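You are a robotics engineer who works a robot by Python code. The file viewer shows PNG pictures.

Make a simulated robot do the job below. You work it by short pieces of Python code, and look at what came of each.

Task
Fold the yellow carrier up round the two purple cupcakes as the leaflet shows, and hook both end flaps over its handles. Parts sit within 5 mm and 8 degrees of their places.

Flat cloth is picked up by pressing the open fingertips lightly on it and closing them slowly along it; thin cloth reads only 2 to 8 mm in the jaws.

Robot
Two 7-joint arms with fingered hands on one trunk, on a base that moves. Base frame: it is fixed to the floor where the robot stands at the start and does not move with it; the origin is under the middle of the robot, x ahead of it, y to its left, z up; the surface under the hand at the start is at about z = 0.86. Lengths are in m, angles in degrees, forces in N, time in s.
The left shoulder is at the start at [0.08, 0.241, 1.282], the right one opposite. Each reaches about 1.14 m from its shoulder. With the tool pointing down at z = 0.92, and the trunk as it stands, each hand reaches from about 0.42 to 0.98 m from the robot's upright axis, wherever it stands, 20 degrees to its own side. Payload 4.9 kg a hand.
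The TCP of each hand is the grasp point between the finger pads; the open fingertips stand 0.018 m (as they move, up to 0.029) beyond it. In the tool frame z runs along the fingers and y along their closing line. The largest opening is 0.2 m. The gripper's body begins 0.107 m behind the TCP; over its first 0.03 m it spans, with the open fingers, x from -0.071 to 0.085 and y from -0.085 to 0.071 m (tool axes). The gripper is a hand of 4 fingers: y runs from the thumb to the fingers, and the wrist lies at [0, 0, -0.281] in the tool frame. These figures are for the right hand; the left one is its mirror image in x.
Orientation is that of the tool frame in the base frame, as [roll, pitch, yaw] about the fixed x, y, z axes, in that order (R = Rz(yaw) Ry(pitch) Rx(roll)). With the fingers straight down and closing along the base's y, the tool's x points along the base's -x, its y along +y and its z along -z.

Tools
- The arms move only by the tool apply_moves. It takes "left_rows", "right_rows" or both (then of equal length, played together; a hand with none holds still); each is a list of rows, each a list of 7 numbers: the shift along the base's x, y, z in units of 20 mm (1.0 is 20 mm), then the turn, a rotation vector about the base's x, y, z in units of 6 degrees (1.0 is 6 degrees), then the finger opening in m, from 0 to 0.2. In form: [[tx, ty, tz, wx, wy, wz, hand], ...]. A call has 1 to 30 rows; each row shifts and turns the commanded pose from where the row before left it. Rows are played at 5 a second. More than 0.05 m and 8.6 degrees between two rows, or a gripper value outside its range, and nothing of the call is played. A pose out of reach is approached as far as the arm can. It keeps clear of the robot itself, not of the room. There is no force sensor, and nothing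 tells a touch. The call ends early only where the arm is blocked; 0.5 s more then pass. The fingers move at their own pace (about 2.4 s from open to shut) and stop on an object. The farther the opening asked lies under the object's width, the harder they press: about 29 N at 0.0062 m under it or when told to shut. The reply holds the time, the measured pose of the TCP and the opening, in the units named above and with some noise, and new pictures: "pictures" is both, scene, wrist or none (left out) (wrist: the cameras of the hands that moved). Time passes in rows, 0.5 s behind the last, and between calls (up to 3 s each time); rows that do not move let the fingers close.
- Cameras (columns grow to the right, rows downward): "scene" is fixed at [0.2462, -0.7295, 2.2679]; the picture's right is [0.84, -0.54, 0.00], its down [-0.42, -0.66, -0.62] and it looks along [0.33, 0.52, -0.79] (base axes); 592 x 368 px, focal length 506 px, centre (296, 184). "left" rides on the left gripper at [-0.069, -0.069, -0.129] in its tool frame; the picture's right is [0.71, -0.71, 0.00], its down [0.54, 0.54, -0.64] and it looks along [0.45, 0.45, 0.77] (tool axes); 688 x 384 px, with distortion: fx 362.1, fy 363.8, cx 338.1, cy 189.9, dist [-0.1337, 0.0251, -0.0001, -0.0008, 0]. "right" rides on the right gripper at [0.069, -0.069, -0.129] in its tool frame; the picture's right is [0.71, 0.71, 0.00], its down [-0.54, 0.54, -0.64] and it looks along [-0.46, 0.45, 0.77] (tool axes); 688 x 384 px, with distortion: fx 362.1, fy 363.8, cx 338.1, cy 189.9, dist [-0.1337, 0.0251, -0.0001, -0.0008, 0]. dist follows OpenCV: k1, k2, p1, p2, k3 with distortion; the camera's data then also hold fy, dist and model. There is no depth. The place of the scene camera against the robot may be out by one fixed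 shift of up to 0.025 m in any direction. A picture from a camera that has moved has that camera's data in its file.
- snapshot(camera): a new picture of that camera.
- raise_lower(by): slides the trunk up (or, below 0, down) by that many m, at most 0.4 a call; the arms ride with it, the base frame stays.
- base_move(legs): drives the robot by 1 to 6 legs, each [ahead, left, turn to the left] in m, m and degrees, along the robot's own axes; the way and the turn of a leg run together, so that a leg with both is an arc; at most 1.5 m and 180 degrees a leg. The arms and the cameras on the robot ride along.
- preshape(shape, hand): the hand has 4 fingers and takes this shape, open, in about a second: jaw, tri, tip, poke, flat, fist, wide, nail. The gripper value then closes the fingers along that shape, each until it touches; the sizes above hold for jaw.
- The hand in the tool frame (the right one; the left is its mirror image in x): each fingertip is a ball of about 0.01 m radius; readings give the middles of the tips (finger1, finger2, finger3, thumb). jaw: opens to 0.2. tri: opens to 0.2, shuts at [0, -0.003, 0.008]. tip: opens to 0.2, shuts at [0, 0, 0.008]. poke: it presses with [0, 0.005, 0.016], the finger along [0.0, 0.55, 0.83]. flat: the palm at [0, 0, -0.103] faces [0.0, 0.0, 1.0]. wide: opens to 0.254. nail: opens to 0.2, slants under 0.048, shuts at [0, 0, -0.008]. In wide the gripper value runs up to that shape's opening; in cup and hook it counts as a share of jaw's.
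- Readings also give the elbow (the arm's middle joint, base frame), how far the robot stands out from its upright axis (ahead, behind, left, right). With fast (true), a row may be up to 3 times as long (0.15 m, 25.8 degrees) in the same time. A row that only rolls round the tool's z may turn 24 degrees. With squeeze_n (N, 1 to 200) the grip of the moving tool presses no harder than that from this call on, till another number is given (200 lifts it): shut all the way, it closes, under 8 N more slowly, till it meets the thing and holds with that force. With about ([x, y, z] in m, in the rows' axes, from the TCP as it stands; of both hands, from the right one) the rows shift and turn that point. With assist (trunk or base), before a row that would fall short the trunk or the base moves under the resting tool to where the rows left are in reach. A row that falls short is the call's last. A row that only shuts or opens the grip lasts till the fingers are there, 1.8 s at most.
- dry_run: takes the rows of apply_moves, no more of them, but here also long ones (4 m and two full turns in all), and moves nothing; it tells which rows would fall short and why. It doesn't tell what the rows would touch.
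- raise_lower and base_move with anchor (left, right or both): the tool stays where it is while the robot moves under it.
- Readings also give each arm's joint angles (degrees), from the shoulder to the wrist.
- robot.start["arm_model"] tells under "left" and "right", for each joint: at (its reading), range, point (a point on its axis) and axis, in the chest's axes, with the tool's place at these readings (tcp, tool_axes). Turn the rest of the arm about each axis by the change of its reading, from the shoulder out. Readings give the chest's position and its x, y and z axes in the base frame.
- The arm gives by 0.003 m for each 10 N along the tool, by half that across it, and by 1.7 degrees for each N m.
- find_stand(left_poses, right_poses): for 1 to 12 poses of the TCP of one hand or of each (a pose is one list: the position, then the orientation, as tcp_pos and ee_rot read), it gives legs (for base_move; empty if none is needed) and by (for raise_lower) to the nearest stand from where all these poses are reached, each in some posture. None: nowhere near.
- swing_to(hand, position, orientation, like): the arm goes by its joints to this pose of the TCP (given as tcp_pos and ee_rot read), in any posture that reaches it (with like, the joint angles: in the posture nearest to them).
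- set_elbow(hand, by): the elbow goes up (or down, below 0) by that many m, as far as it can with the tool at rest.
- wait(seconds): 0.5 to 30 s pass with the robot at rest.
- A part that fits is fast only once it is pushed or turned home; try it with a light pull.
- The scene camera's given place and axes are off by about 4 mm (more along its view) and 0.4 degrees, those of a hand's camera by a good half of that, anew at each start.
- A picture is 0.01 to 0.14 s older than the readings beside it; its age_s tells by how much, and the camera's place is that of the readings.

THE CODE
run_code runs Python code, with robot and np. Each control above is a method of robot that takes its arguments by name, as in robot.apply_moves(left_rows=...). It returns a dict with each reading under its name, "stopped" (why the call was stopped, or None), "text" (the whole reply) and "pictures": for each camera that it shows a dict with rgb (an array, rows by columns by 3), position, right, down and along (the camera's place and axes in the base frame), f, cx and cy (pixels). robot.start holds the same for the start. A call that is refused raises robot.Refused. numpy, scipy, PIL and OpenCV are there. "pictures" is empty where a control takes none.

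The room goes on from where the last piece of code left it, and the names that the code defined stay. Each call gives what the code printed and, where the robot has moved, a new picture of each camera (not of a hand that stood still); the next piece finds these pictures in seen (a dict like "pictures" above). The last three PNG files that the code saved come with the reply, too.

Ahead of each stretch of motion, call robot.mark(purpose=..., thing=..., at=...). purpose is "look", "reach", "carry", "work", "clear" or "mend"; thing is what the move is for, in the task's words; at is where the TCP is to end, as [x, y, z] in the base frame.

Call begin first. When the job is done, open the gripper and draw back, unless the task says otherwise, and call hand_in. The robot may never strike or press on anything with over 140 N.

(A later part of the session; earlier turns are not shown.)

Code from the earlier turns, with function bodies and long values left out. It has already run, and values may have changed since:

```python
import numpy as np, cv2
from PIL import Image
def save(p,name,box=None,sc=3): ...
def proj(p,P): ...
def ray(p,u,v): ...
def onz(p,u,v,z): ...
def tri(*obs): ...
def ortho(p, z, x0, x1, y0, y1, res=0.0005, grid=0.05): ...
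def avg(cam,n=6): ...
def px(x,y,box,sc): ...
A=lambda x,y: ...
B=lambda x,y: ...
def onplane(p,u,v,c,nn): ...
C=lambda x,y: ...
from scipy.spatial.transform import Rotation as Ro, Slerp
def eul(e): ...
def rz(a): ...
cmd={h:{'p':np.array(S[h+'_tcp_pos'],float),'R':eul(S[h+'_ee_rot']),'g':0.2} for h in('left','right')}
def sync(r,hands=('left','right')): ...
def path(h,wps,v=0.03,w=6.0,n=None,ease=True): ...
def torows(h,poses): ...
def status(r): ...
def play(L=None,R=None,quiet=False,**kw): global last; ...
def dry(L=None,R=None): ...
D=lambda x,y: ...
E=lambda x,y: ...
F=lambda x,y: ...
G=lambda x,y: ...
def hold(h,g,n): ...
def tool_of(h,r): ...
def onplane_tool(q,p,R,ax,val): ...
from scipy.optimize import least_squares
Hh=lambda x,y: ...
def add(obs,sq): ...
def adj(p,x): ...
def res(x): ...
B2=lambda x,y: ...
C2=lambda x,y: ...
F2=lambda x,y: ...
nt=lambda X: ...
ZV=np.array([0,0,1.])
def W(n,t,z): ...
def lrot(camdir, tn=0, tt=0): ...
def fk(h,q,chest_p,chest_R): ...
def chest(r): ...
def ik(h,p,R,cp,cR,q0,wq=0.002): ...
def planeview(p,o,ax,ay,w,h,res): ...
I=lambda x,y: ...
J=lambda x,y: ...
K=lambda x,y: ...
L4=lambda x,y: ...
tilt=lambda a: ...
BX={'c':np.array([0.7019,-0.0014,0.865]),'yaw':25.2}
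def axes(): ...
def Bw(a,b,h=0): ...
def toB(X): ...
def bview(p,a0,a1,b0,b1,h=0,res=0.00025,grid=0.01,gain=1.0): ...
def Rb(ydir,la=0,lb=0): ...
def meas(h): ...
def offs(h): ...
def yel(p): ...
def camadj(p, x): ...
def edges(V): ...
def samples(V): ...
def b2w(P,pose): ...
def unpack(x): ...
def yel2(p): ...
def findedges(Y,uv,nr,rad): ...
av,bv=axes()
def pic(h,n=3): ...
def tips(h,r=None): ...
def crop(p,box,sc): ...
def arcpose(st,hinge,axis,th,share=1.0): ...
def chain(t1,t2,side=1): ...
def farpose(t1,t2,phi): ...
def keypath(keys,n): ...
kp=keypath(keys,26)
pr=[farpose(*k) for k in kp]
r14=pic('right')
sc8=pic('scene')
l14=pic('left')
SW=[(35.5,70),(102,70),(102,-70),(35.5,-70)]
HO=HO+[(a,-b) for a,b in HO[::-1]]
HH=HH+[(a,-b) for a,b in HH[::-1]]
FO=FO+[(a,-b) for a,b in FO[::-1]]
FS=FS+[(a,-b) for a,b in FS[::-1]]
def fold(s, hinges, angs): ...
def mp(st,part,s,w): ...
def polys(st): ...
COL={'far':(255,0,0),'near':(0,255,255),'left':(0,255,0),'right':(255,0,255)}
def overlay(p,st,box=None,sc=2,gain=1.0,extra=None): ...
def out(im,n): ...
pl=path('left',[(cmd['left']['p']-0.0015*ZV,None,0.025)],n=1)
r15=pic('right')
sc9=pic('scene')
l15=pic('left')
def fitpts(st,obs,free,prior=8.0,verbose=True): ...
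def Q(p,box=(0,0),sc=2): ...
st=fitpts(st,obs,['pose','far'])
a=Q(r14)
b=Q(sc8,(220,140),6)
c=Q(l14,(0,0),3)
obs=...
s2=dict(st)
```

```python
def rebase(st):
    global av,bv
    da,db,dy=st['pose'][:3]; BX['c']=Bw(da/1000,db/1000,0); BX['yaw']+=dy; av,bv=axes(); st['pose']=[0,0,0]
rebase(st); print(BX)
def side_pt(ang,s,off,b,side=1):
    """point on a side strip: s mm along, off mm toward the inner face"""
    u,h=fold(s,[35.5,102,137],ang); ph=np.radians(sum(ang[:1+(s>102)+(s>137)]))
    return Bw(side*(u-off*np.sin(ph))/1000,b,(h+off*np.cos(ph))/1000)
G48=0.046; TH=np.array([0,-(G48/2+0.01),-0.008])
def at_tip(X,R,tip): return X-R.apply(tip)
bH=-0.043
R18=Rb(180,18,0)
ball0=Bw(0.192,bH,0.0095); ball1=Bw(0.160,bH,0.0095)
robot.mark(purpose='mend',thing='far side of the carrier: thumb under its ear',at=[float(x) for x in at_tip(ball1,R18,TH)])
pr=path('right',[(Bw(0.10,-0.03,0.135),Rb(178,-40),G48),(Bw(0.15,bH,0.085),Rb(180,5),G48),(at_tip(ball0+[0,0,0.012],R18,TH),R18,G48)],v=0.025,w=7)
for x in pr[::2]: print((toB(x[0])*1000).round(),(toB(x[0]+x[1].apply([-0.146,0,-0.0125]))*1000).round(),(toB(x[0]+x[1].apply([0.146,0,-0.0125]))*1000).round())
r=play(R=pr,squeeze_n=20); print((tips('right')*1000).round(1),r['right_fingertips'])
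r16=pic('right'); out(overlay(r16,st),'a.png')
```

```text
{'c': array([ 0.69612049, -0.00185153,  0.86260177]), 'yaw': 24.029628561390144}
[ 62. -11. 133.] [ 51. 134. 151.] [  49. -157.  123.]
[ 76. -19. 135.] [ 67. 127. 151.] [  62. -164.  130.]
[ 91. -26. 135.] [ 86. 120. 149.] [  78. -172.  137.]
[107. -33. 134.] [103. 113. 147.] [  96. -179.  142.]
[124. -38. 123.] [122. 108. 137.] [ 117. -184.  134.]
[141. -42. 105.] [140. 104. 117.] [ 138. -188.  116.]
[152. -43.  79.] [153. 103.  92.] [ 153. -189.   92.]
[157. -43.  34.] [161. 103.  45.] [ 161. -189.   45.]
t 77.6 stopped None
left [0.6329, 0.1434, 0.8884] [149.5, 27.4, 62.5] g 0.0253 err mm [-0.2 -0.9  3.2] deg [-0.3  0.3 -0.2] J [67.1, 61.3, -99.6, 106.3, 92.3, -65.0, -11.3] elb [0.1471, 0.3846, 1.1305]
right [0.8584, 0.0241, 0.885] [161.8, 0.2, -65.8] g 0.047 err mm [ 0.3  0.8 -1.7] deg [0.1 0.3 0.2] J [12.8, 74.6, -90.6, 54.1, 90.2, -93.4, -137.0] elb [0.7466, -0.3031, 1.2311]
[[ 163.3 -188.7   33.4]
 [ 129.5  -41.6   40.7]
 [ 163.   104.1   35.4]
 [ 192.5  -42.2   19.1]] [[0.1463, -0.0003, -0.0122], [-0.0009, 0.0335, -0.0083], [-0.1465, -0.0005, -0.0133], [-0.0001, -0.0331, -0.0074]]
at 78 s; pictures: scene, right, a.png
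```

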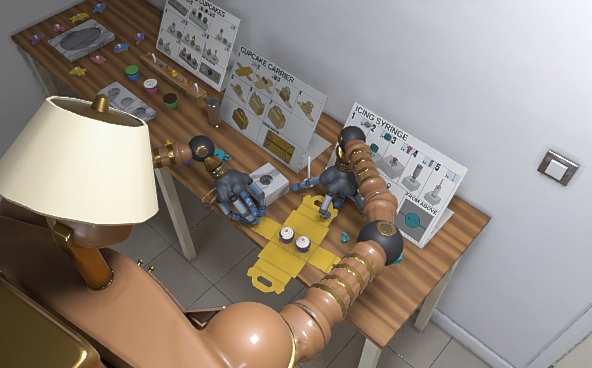

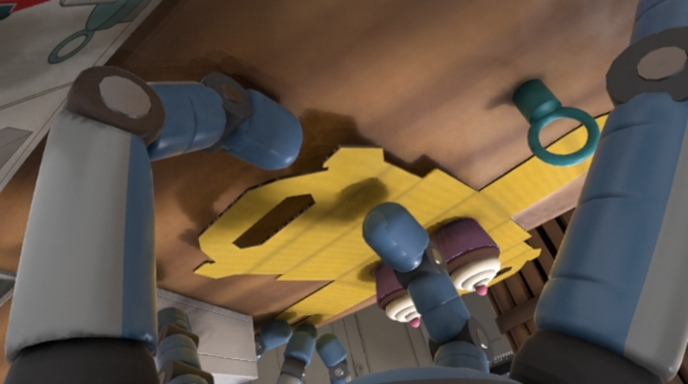

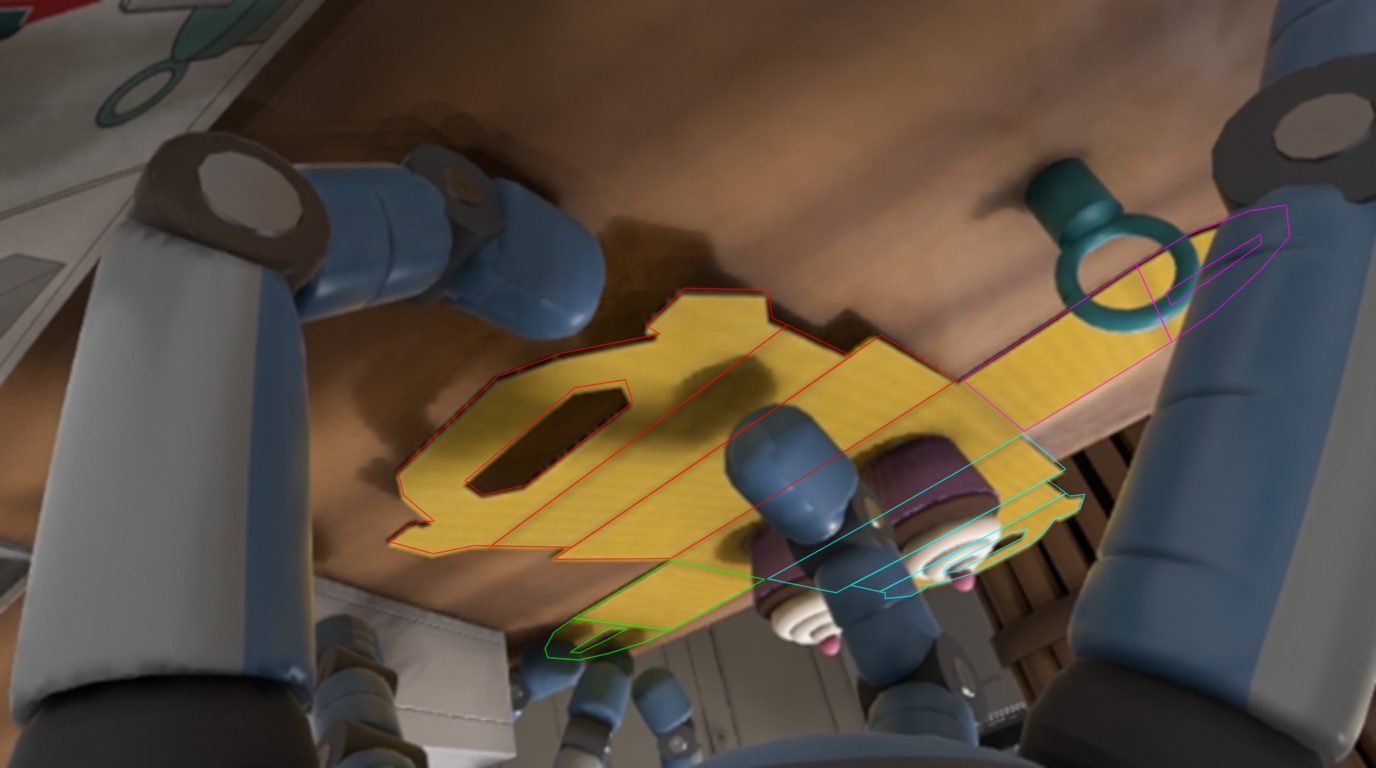

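```python
def elas(t1,t0,ratio=(0.54,0.21),ty=25):
    e=min(max(t1-t0,0),ty); return [t1,ratio[0]*e,ratio[1]*e]
robot.mark(purpose='work',thing='fold up the far side of the carrier',at=[float(x) for x in Bw(0.057,bH,0.105)])
wp=[(at_tip(Bw(0.190,bH,0.0122),R18,TH),R18,G48),(at_tip(Bw(0.175,bH,0.0115),R18,TH),R18,G48),(at_tip(Bw(0.161,bH,0.012),R18,TH),R18,G48)]
pr=path('right',wp,v=0.008,ease=False)
for t1 in np.r_[np.arange(13,60,4.5),61,62]:
    R_=Rb(180,18*np.clip((62-t1)/40,0,1)); X=side_pt(elas(t1,9.5),159,-11,bH)
    pr.append((at_tip(X,R_,TH),R_,G48))
print([(toB(x[0])*1000).round().tolist() for x in pr])
r=play(R=pr); print((tips('right')*1000).round(1),r['right_fingertips'])
st['far']=elas(62,9.5)
r17=pic('right'); out(overlay(r17,st),'a.png'); l17=pic('left'); out(overlay(l17,st,(0,0,450,384),3),'b.png'); sc10=pic('scene'); out(overlay(sc10,st,(220,140,400,310),6),'c.png')
```

```text
[[157.0, -43.0, 15.0], [152.0, -43.0, 14.0], [143.0, -43.0, 14.0], [135.0, -43.0, 14.0], [127.0, -43.0, 15.0], [124.0, -43.0, 21.0], [122.0, -43.0, 33.0], [118.0, -43.0, 45.0], [114.0, -43.0, 56.0], [107.0, -43.0, 66.0], [100.0, -43.0, 75.0], [94.0, -43.0, 81.0], [87.0, -43.0, 87.0], [80.0, -43.0, 92.0], [72.0, -43.0, 97.0], [64.0, -43.0, 101.0], [59.0, -43.0, 103.0], [57.0, -43.0, 104.0]]
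t 81.6 stopped None
left [0.633, 0.1434, 0.8886] [149.5, 27.4, 62.5] g 0.0246 err mm [-0.1 -0.9  3.4] deg [-0.3  0.3 -0.2] J [67.1, 61.2, -99.6, 106.1, 92.4, -64.9, -11.5] elb [0.1513, 0.3853, 1.1287]
right [0.7675, -0.0183, 0.9651] [179.9, 0.2, -66.0] g 0.0471 err mm [ 1.9 -0.3 -1.1] deg [ 0.1  0.2 -0. ] J [30.5, 79.3, -93.5, 101.5, 78.9, -88.5, -107.0] elb [0.774, -0.4361, 1.266]
[[  58.7 -190.4  114.2]
 [  25.   -43.2  110.9]
 [  59.1  102.4  116.3]
 [  91.6  -44.   109.8]] [[0.1463, -0.0003, -0.0122], [-0.0009, 0.0335, -0.0083], [-0.1465, -0.0005, -0.0133], [-0.0001, -0.0331, -0.0074]]
at 82 s; pictures: scene, right, a.png, b.png, c.png
```

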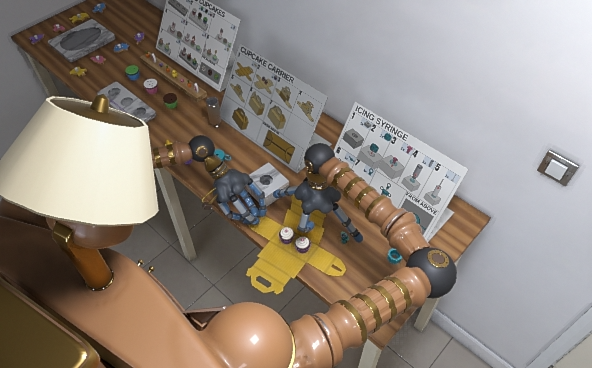

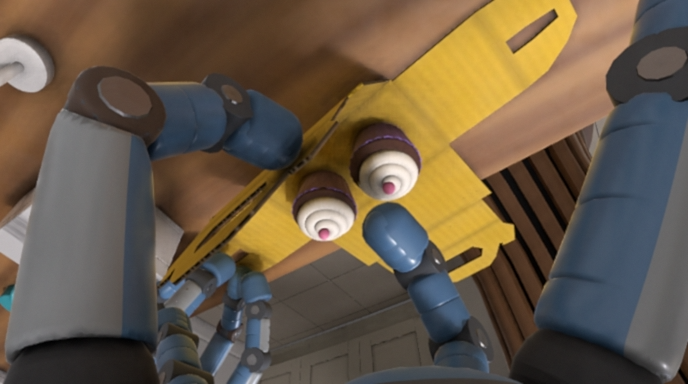

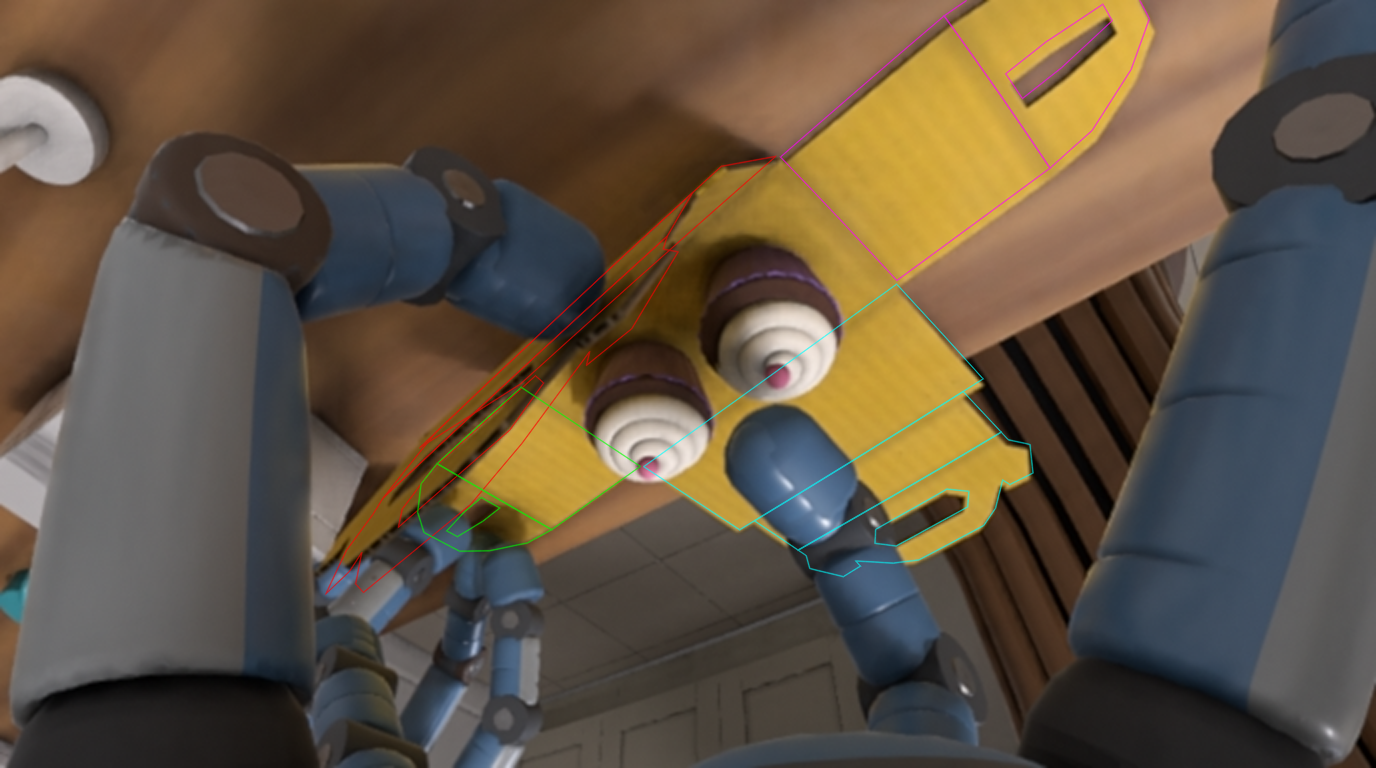

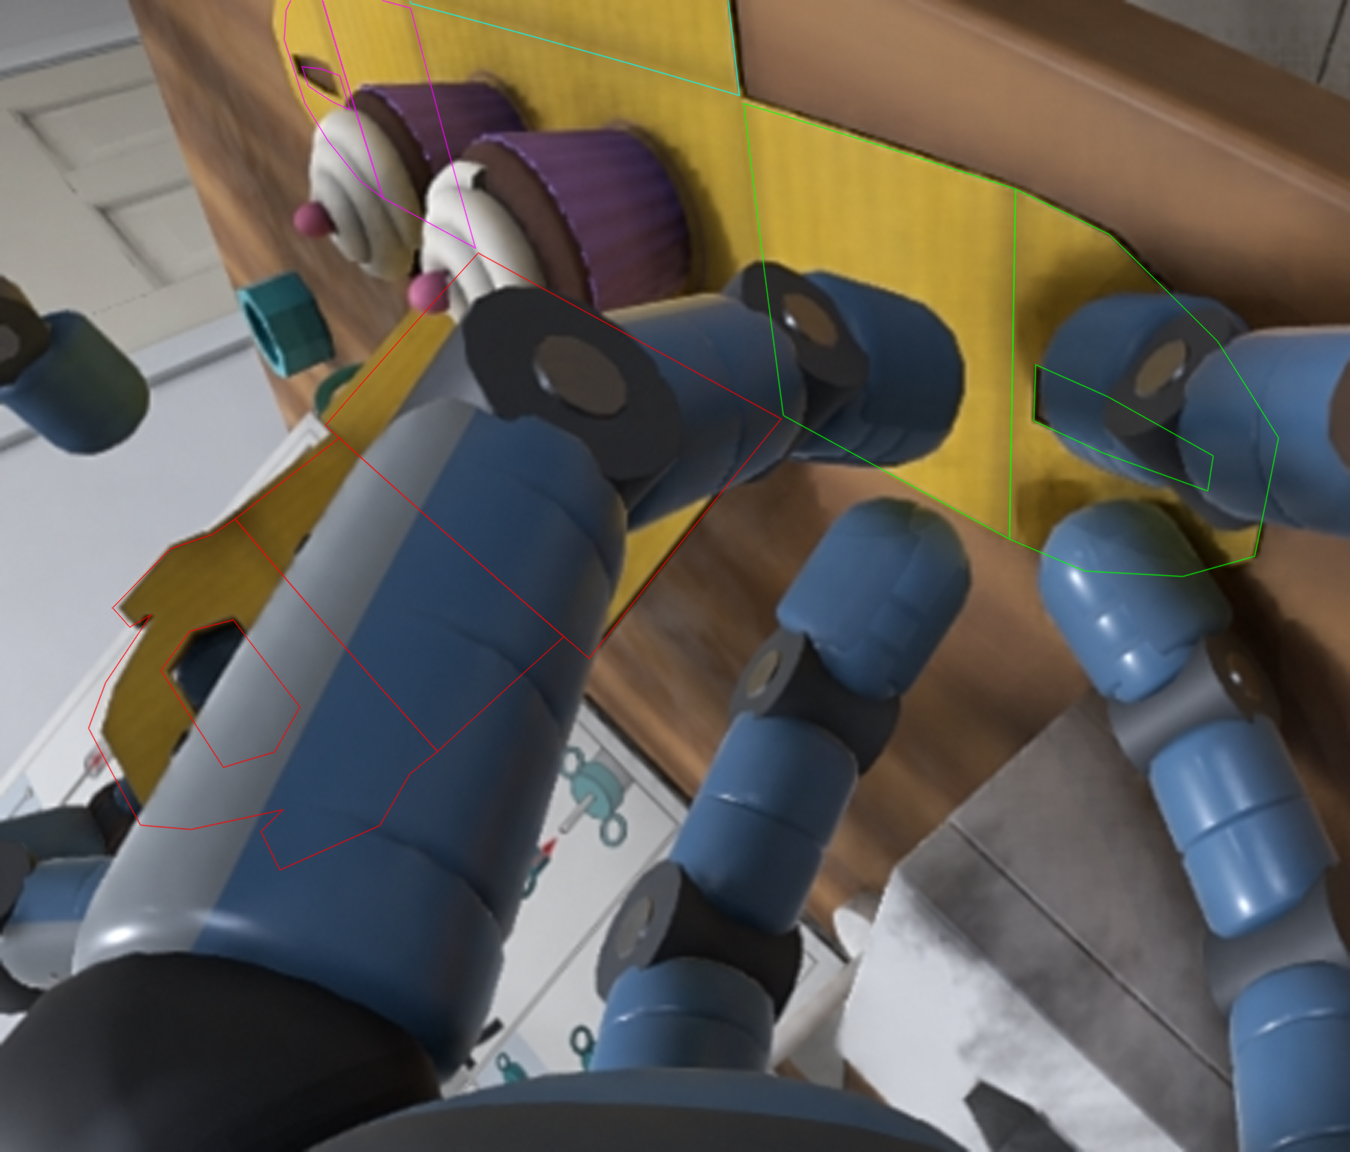

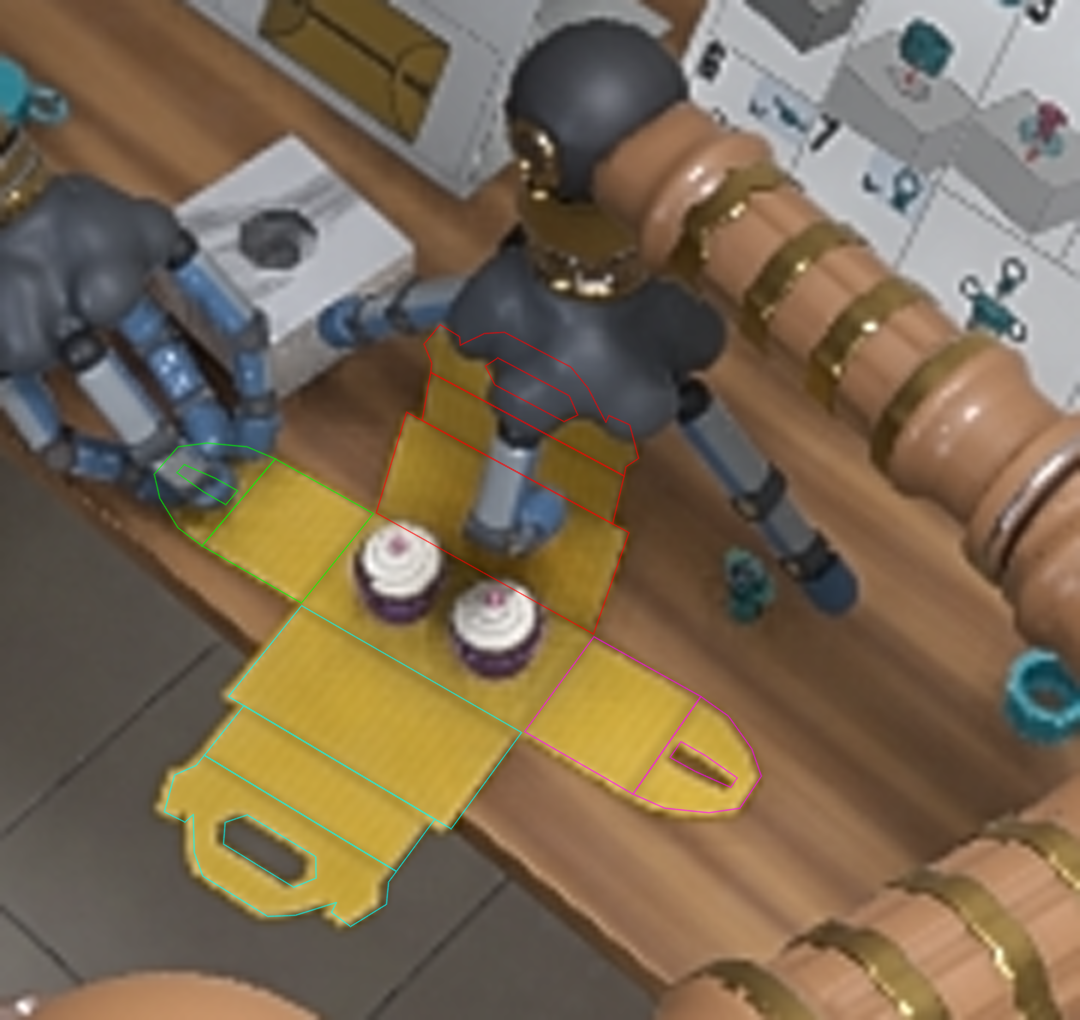

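```python
R0=Rb(180); ang=[62,11,4]
wp=[(at_tip(side_pt(ang,s,-11,b_),R0,TH),R0,G48) for s,b_ in[(174,-0.035),(182.5,-0.02)]]+[(at_tip(side_pt([64,11,4],183,-11,-0.008)+[0,0,0.002],R0,TH),R0,G48)]
pr=path('right',wp,v=0.012)
r=play(R=pr,quiet=True)
r=play(R=hold('right',0.0,1),squeeze_n=20); print((tips('right')*1000).round(1),r['right_fingertips'])
st['far']=[73,12,5]
r18=pic('right'); out(overlay(r18,st),'a.png'); l18=pic('left'); out(overlay(l18,st,(0,0,450,384),3),'b.png'); sc11=pic('scene'); out(overlay(sc11,st,(220,140,400,310),6),'c.png')
```

```text
t 86.1 stopped None
left [0.6339, 0.1438, 0.8881] [149.5, 27.4, 62.5] g 0.0257 err mm [ 0.8 -0.5  2.9] deg [-0.3  0.3 -0.2] J [67.1, 61.3, -99.5, 106.2, 92.4, -64.9, -11.4] elb [0.1526, 0.3842, 1.1274]
right [0.7558, 0.0158, 0.9909] [179.9, 0.2, -66.0] g 0.0119 err mm [ 1.4  0.4 -1.4] deg [ 0.1  0.2 -0. ] J [26.0, 81.3, -91.5, 99.2, 81.3, -89.7, -105.2] elb [0.7751, -0.3992, 1.2811]
[[  61.4 -135.2  126.5]
 [  68.2   -7.2  144.8]
 [  62.5  117.1  126.1]
 [  84.6   -8.2  139.8]] [[0.127, 0.0002, 0.0014], [-0.001, -0.0065, -0.0165], [-0.1253, -0.0007, 0.0026], [0.0, -0.0229, -0.0115]]
at 87 s; pictures: scene, right, a.png, b.png, c.png
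```

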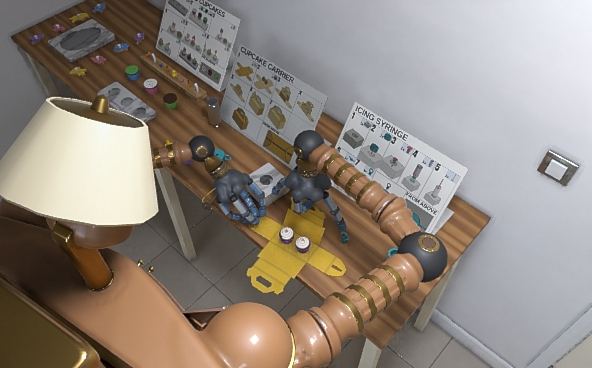

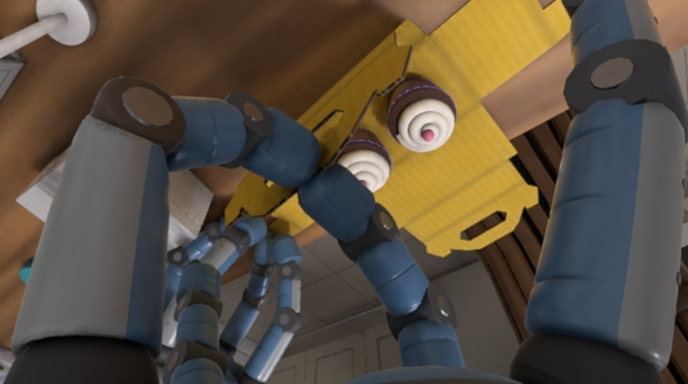

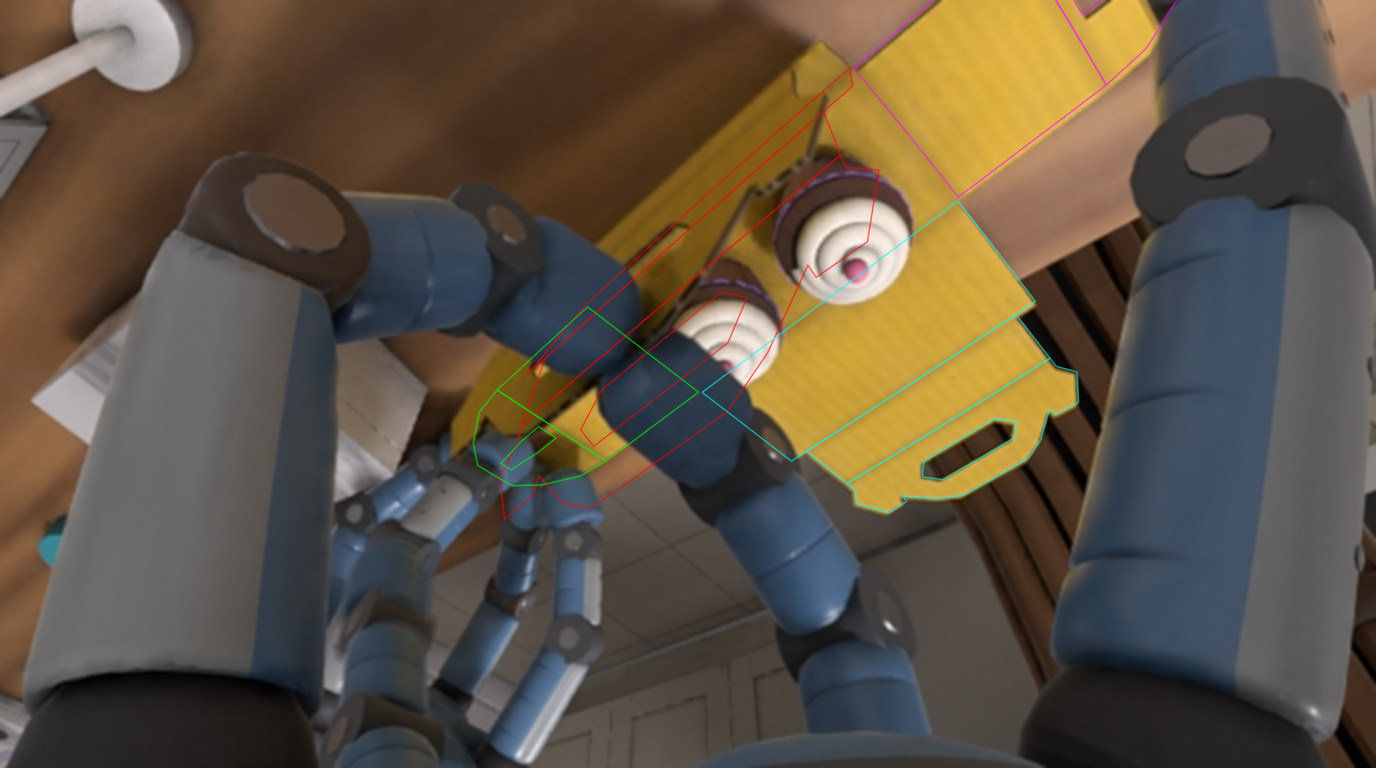

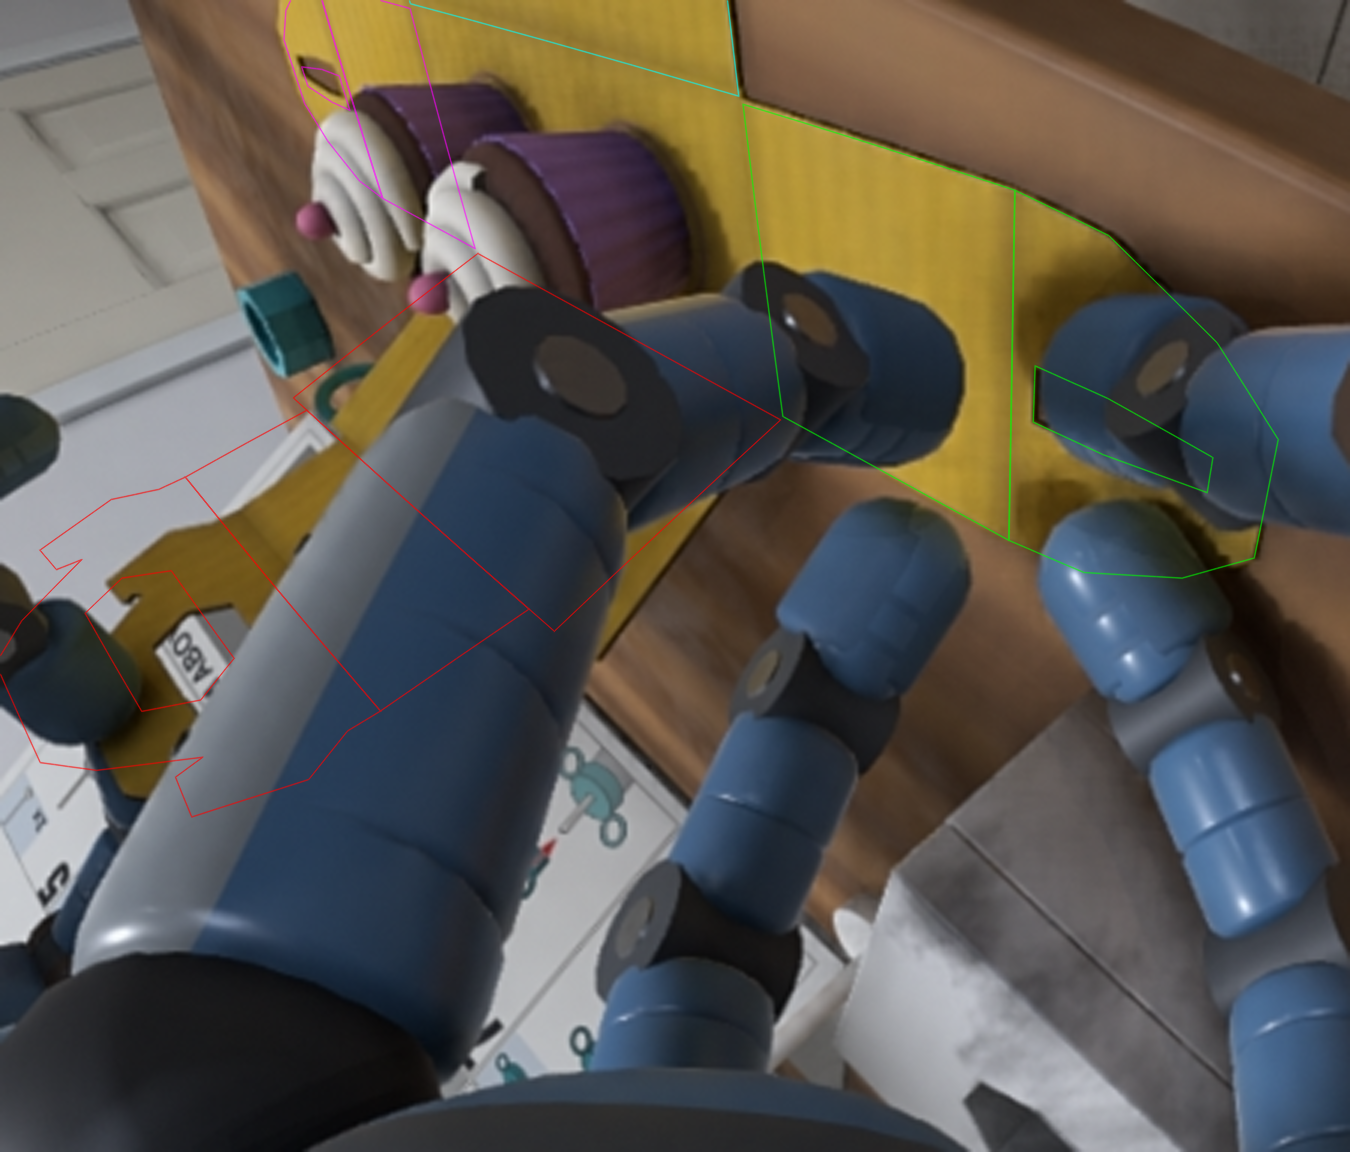

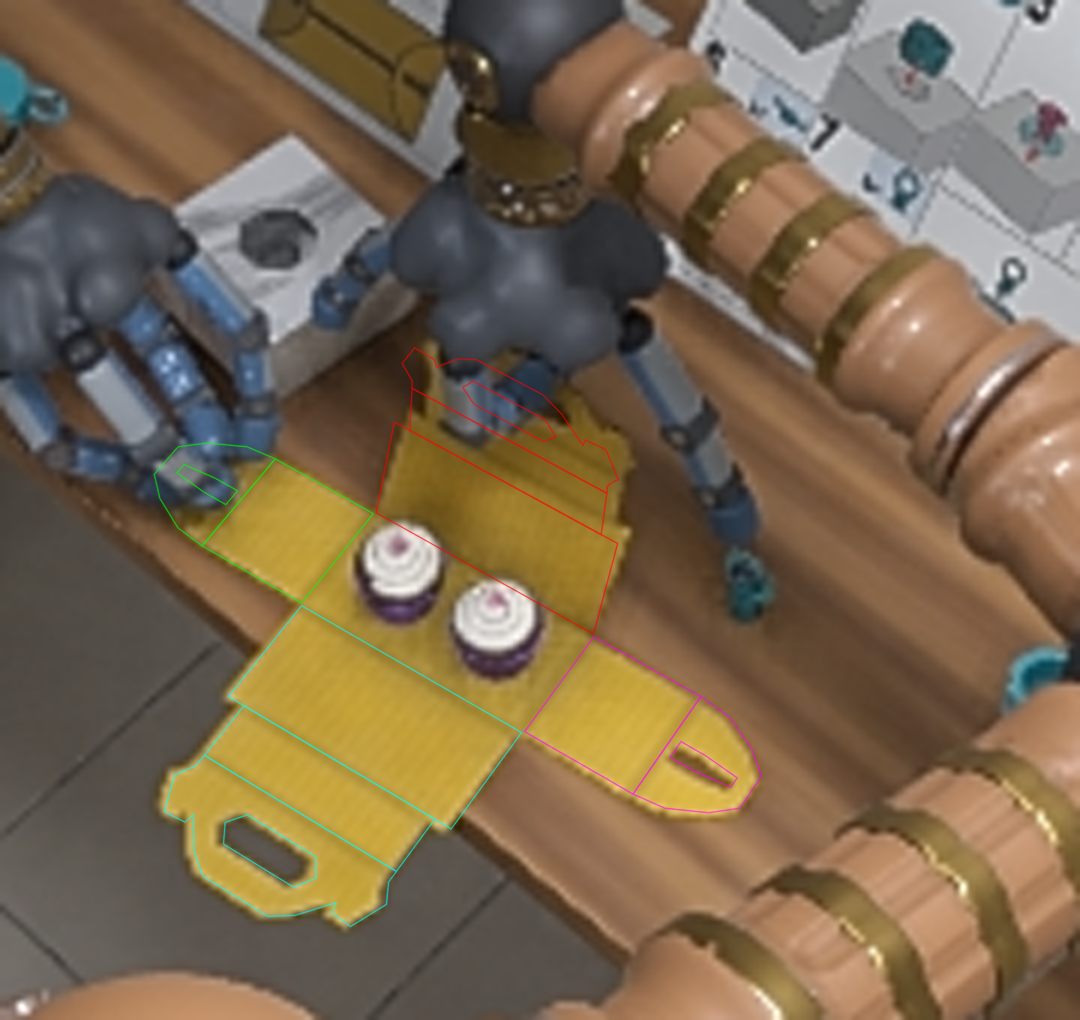

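```python
a=Q(r18); c=Q(l18,(0,0),3)
obs=[(a(822,43),'far',102,-70),(a(825,98),'far',154.7,-66),(a(808,158),'far',174.5,-57.8),(c(107,582),'far',174.5,-57.8),(c(165,532),'far',154.7,-66),(c(600,658),'far',102,70),(c(158,643),'far',172.6,-21.8),(c(188,611),'far',162.3,-28.3),(c(232,607),'far',152.6,-21.3),(c(122,790),'far',192.7,20.1),(a(858,68),'right',71,34.2),(a(958,198),'right',71,-34.2),(c(743,100),'left',71,-34.2)]
st['pose']=[0,0,0,0]; st['far']=[62,15,5]; st=fitpts(st,obs,['pose','far'])
for s_ in(137,172.6,183,192.7): print(s_,(toB(mp(st,'far',s_,-8))*1000).round(1))
out(overlay(r18,st,(200,0,500,280),4),'a.png'); out(overlay(l18,st,(0,130,250,330),5,1.5),'b.png')
```

```text
{'pose': [-1.1, -0.3, -0.5, -1.5], 'far': [59.9, 17.9, 12.2], 'near': [0, 0, 0], 'left': [0, 0], 'right': [0, 0]} res [0.7 1.  1.2 0.6 1.7 0.7 1.2 0.3 0.8 0.6 0.6 0.4 2. ]
137 [75.1 -8.9 89.3]
172.6 [ 75.2  -8.9 124.9]
183 [ 75.2  -8.9 135.3]
192.7 [ 75.2  -8.9 145. ]
at 87 s; pictures: a.png, b.png
```

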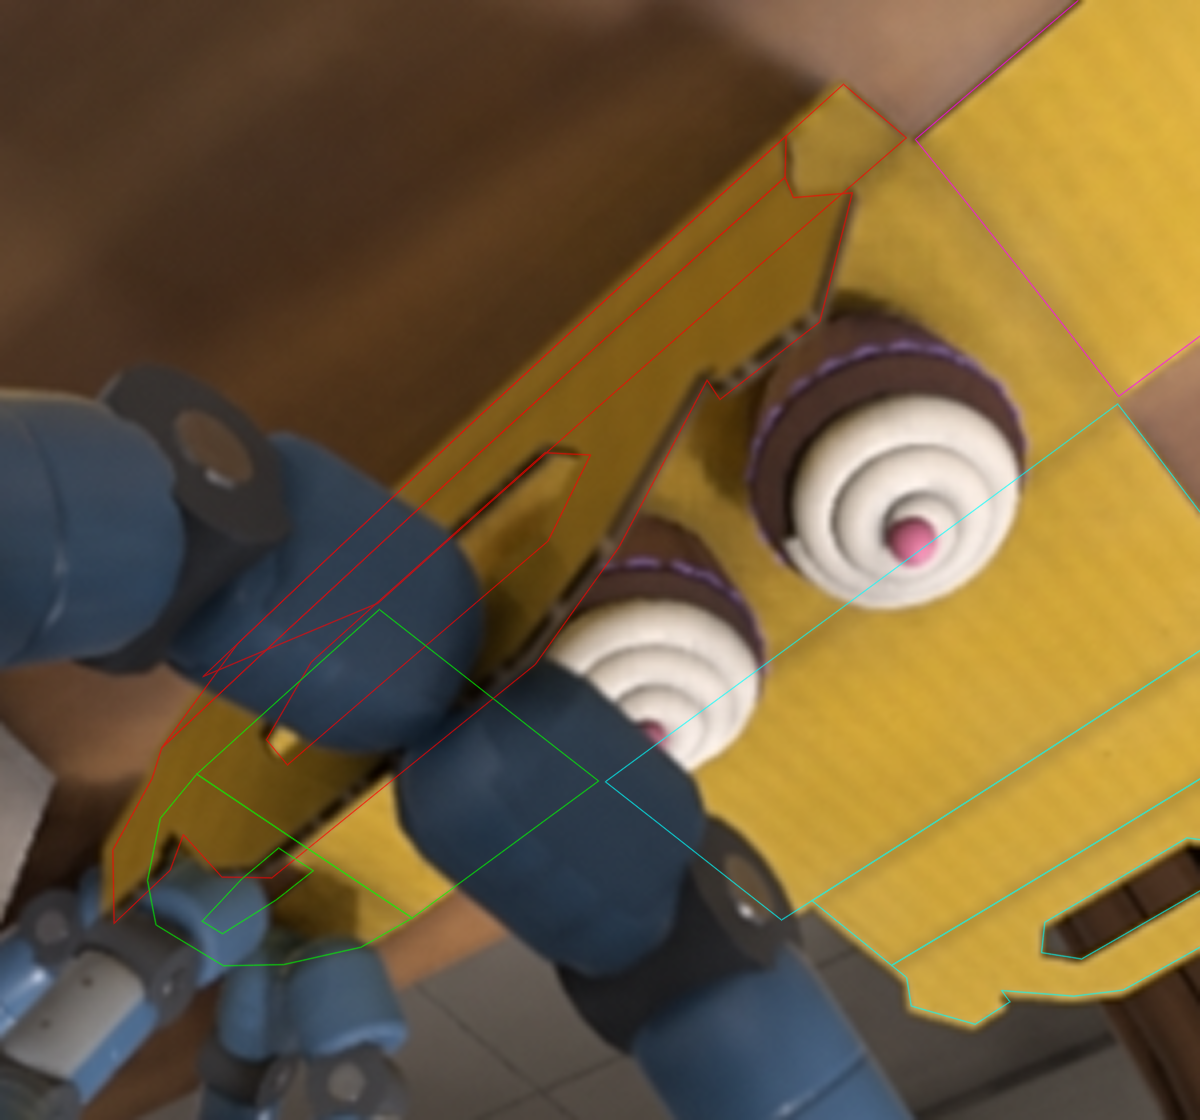

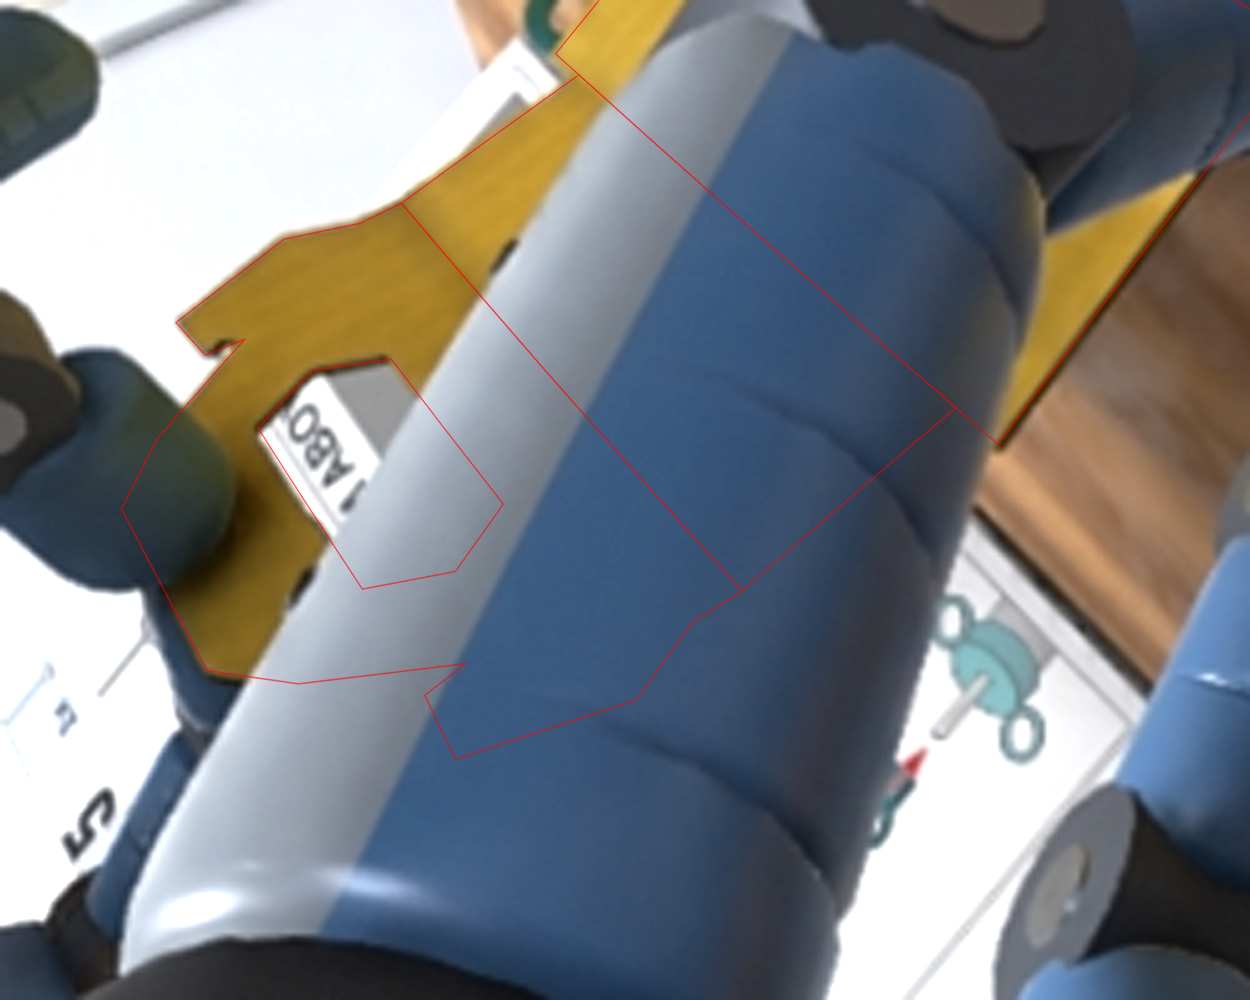

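```python
st['pose']=st['pose'][:3]; rebase(st)
def attach(h,t1,t2,phi,side=1):
    return dict(p=cmd[h]['p'].copy(),R=cmd[h]['R'],H=chain(t1,t2,side),phi=phi,side=side)
def hpose(A_,t1,t2,phi,g=0.0):
    Q_=Ro.from_rotvec(-A_['side']*np.radians(phi-A_['phi'])*bv); return chain(t1,t2,A_['side'])+Q_.apply(A_['p']-A_['H']),Q_*A_['R'],g
AT=attach('right',60,18,90)
kp=keypath(np.array([(60,18,90),(76,22,112),(84,32,126),(86,50,130)],float),12)
pr=[hpose(AT,*k) for k in kp]
print([(toB(x[0])*1000).round().tolist() for x in pr])
r=play(R=pr); print((tips('right')*1000).round(1),r['right_fingertips'])
st['far']=[86,50,-6]
r19=pic('right'); out(overlay(r19,st),'a.png'); l19=pic('left'); out(overlay(l19,st,(0,0,450,384),3,1.3),'b.png'); sc12=pic('scene'); out(overlay(sc12,st,(220,140,400,310),6),'c.png')
```

```text
[[58.0, -7.0, 130.0], [50.0, -7.0, 131.0], [39.0, -7.0, 131.0], [29.0, -7.0, 131.0], [19.0, -7.0, 129.0], [8.0, -7.0, 126.0], [-3.0, -7.0, 122.0], [-9.0, -7.0, 119.0], [-14.0, -7.0, 116.0], [-18.0, -7.0, 113.0], [-20.0, -7.0, 111.0], [-21.0, -7.0, 110.0]]
t 89.5 stopped None
left [0.634, 0.1438, 0.8882] [149.5, 27.4, 62.5] g 0.0257 err mm [ 0.9 -0.5  3. ] deg [-0.3  0.3 -0.2] J [67.0, 61.3, -99.4, 106.2, 92.5, -65.0, -11.4] elb [0.1488, 0.3859, 1.129]
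right [0.6795, -0.0173, 0.9749] [-139.6, -0.5, -66.1] g 0.0064 err mm [0.9 0.3 2.2] deg [-0.  -0.4 -0. ] J [25.8, 81.4, -110.9, 132.9, 31.9, -97.2, -67.6] elb [0.7741, -0.4061, 1.2661]
[[ -16.  -122.9  108.3]
 [ -24.8   -6.7  127.5]
 [ -17.6  107.9  107.7]
 [  -9.    -7.4  134.4]] [[0.1156, 0.0005, 0.0061], [-0.0004, -0.0065, -0.0145], [-0.1152, -0.0003, 0.005], [0.0004, -0.023, -0.0095]]
at 89 s; pictures: scene, right, a.png, b.png, c.png
```

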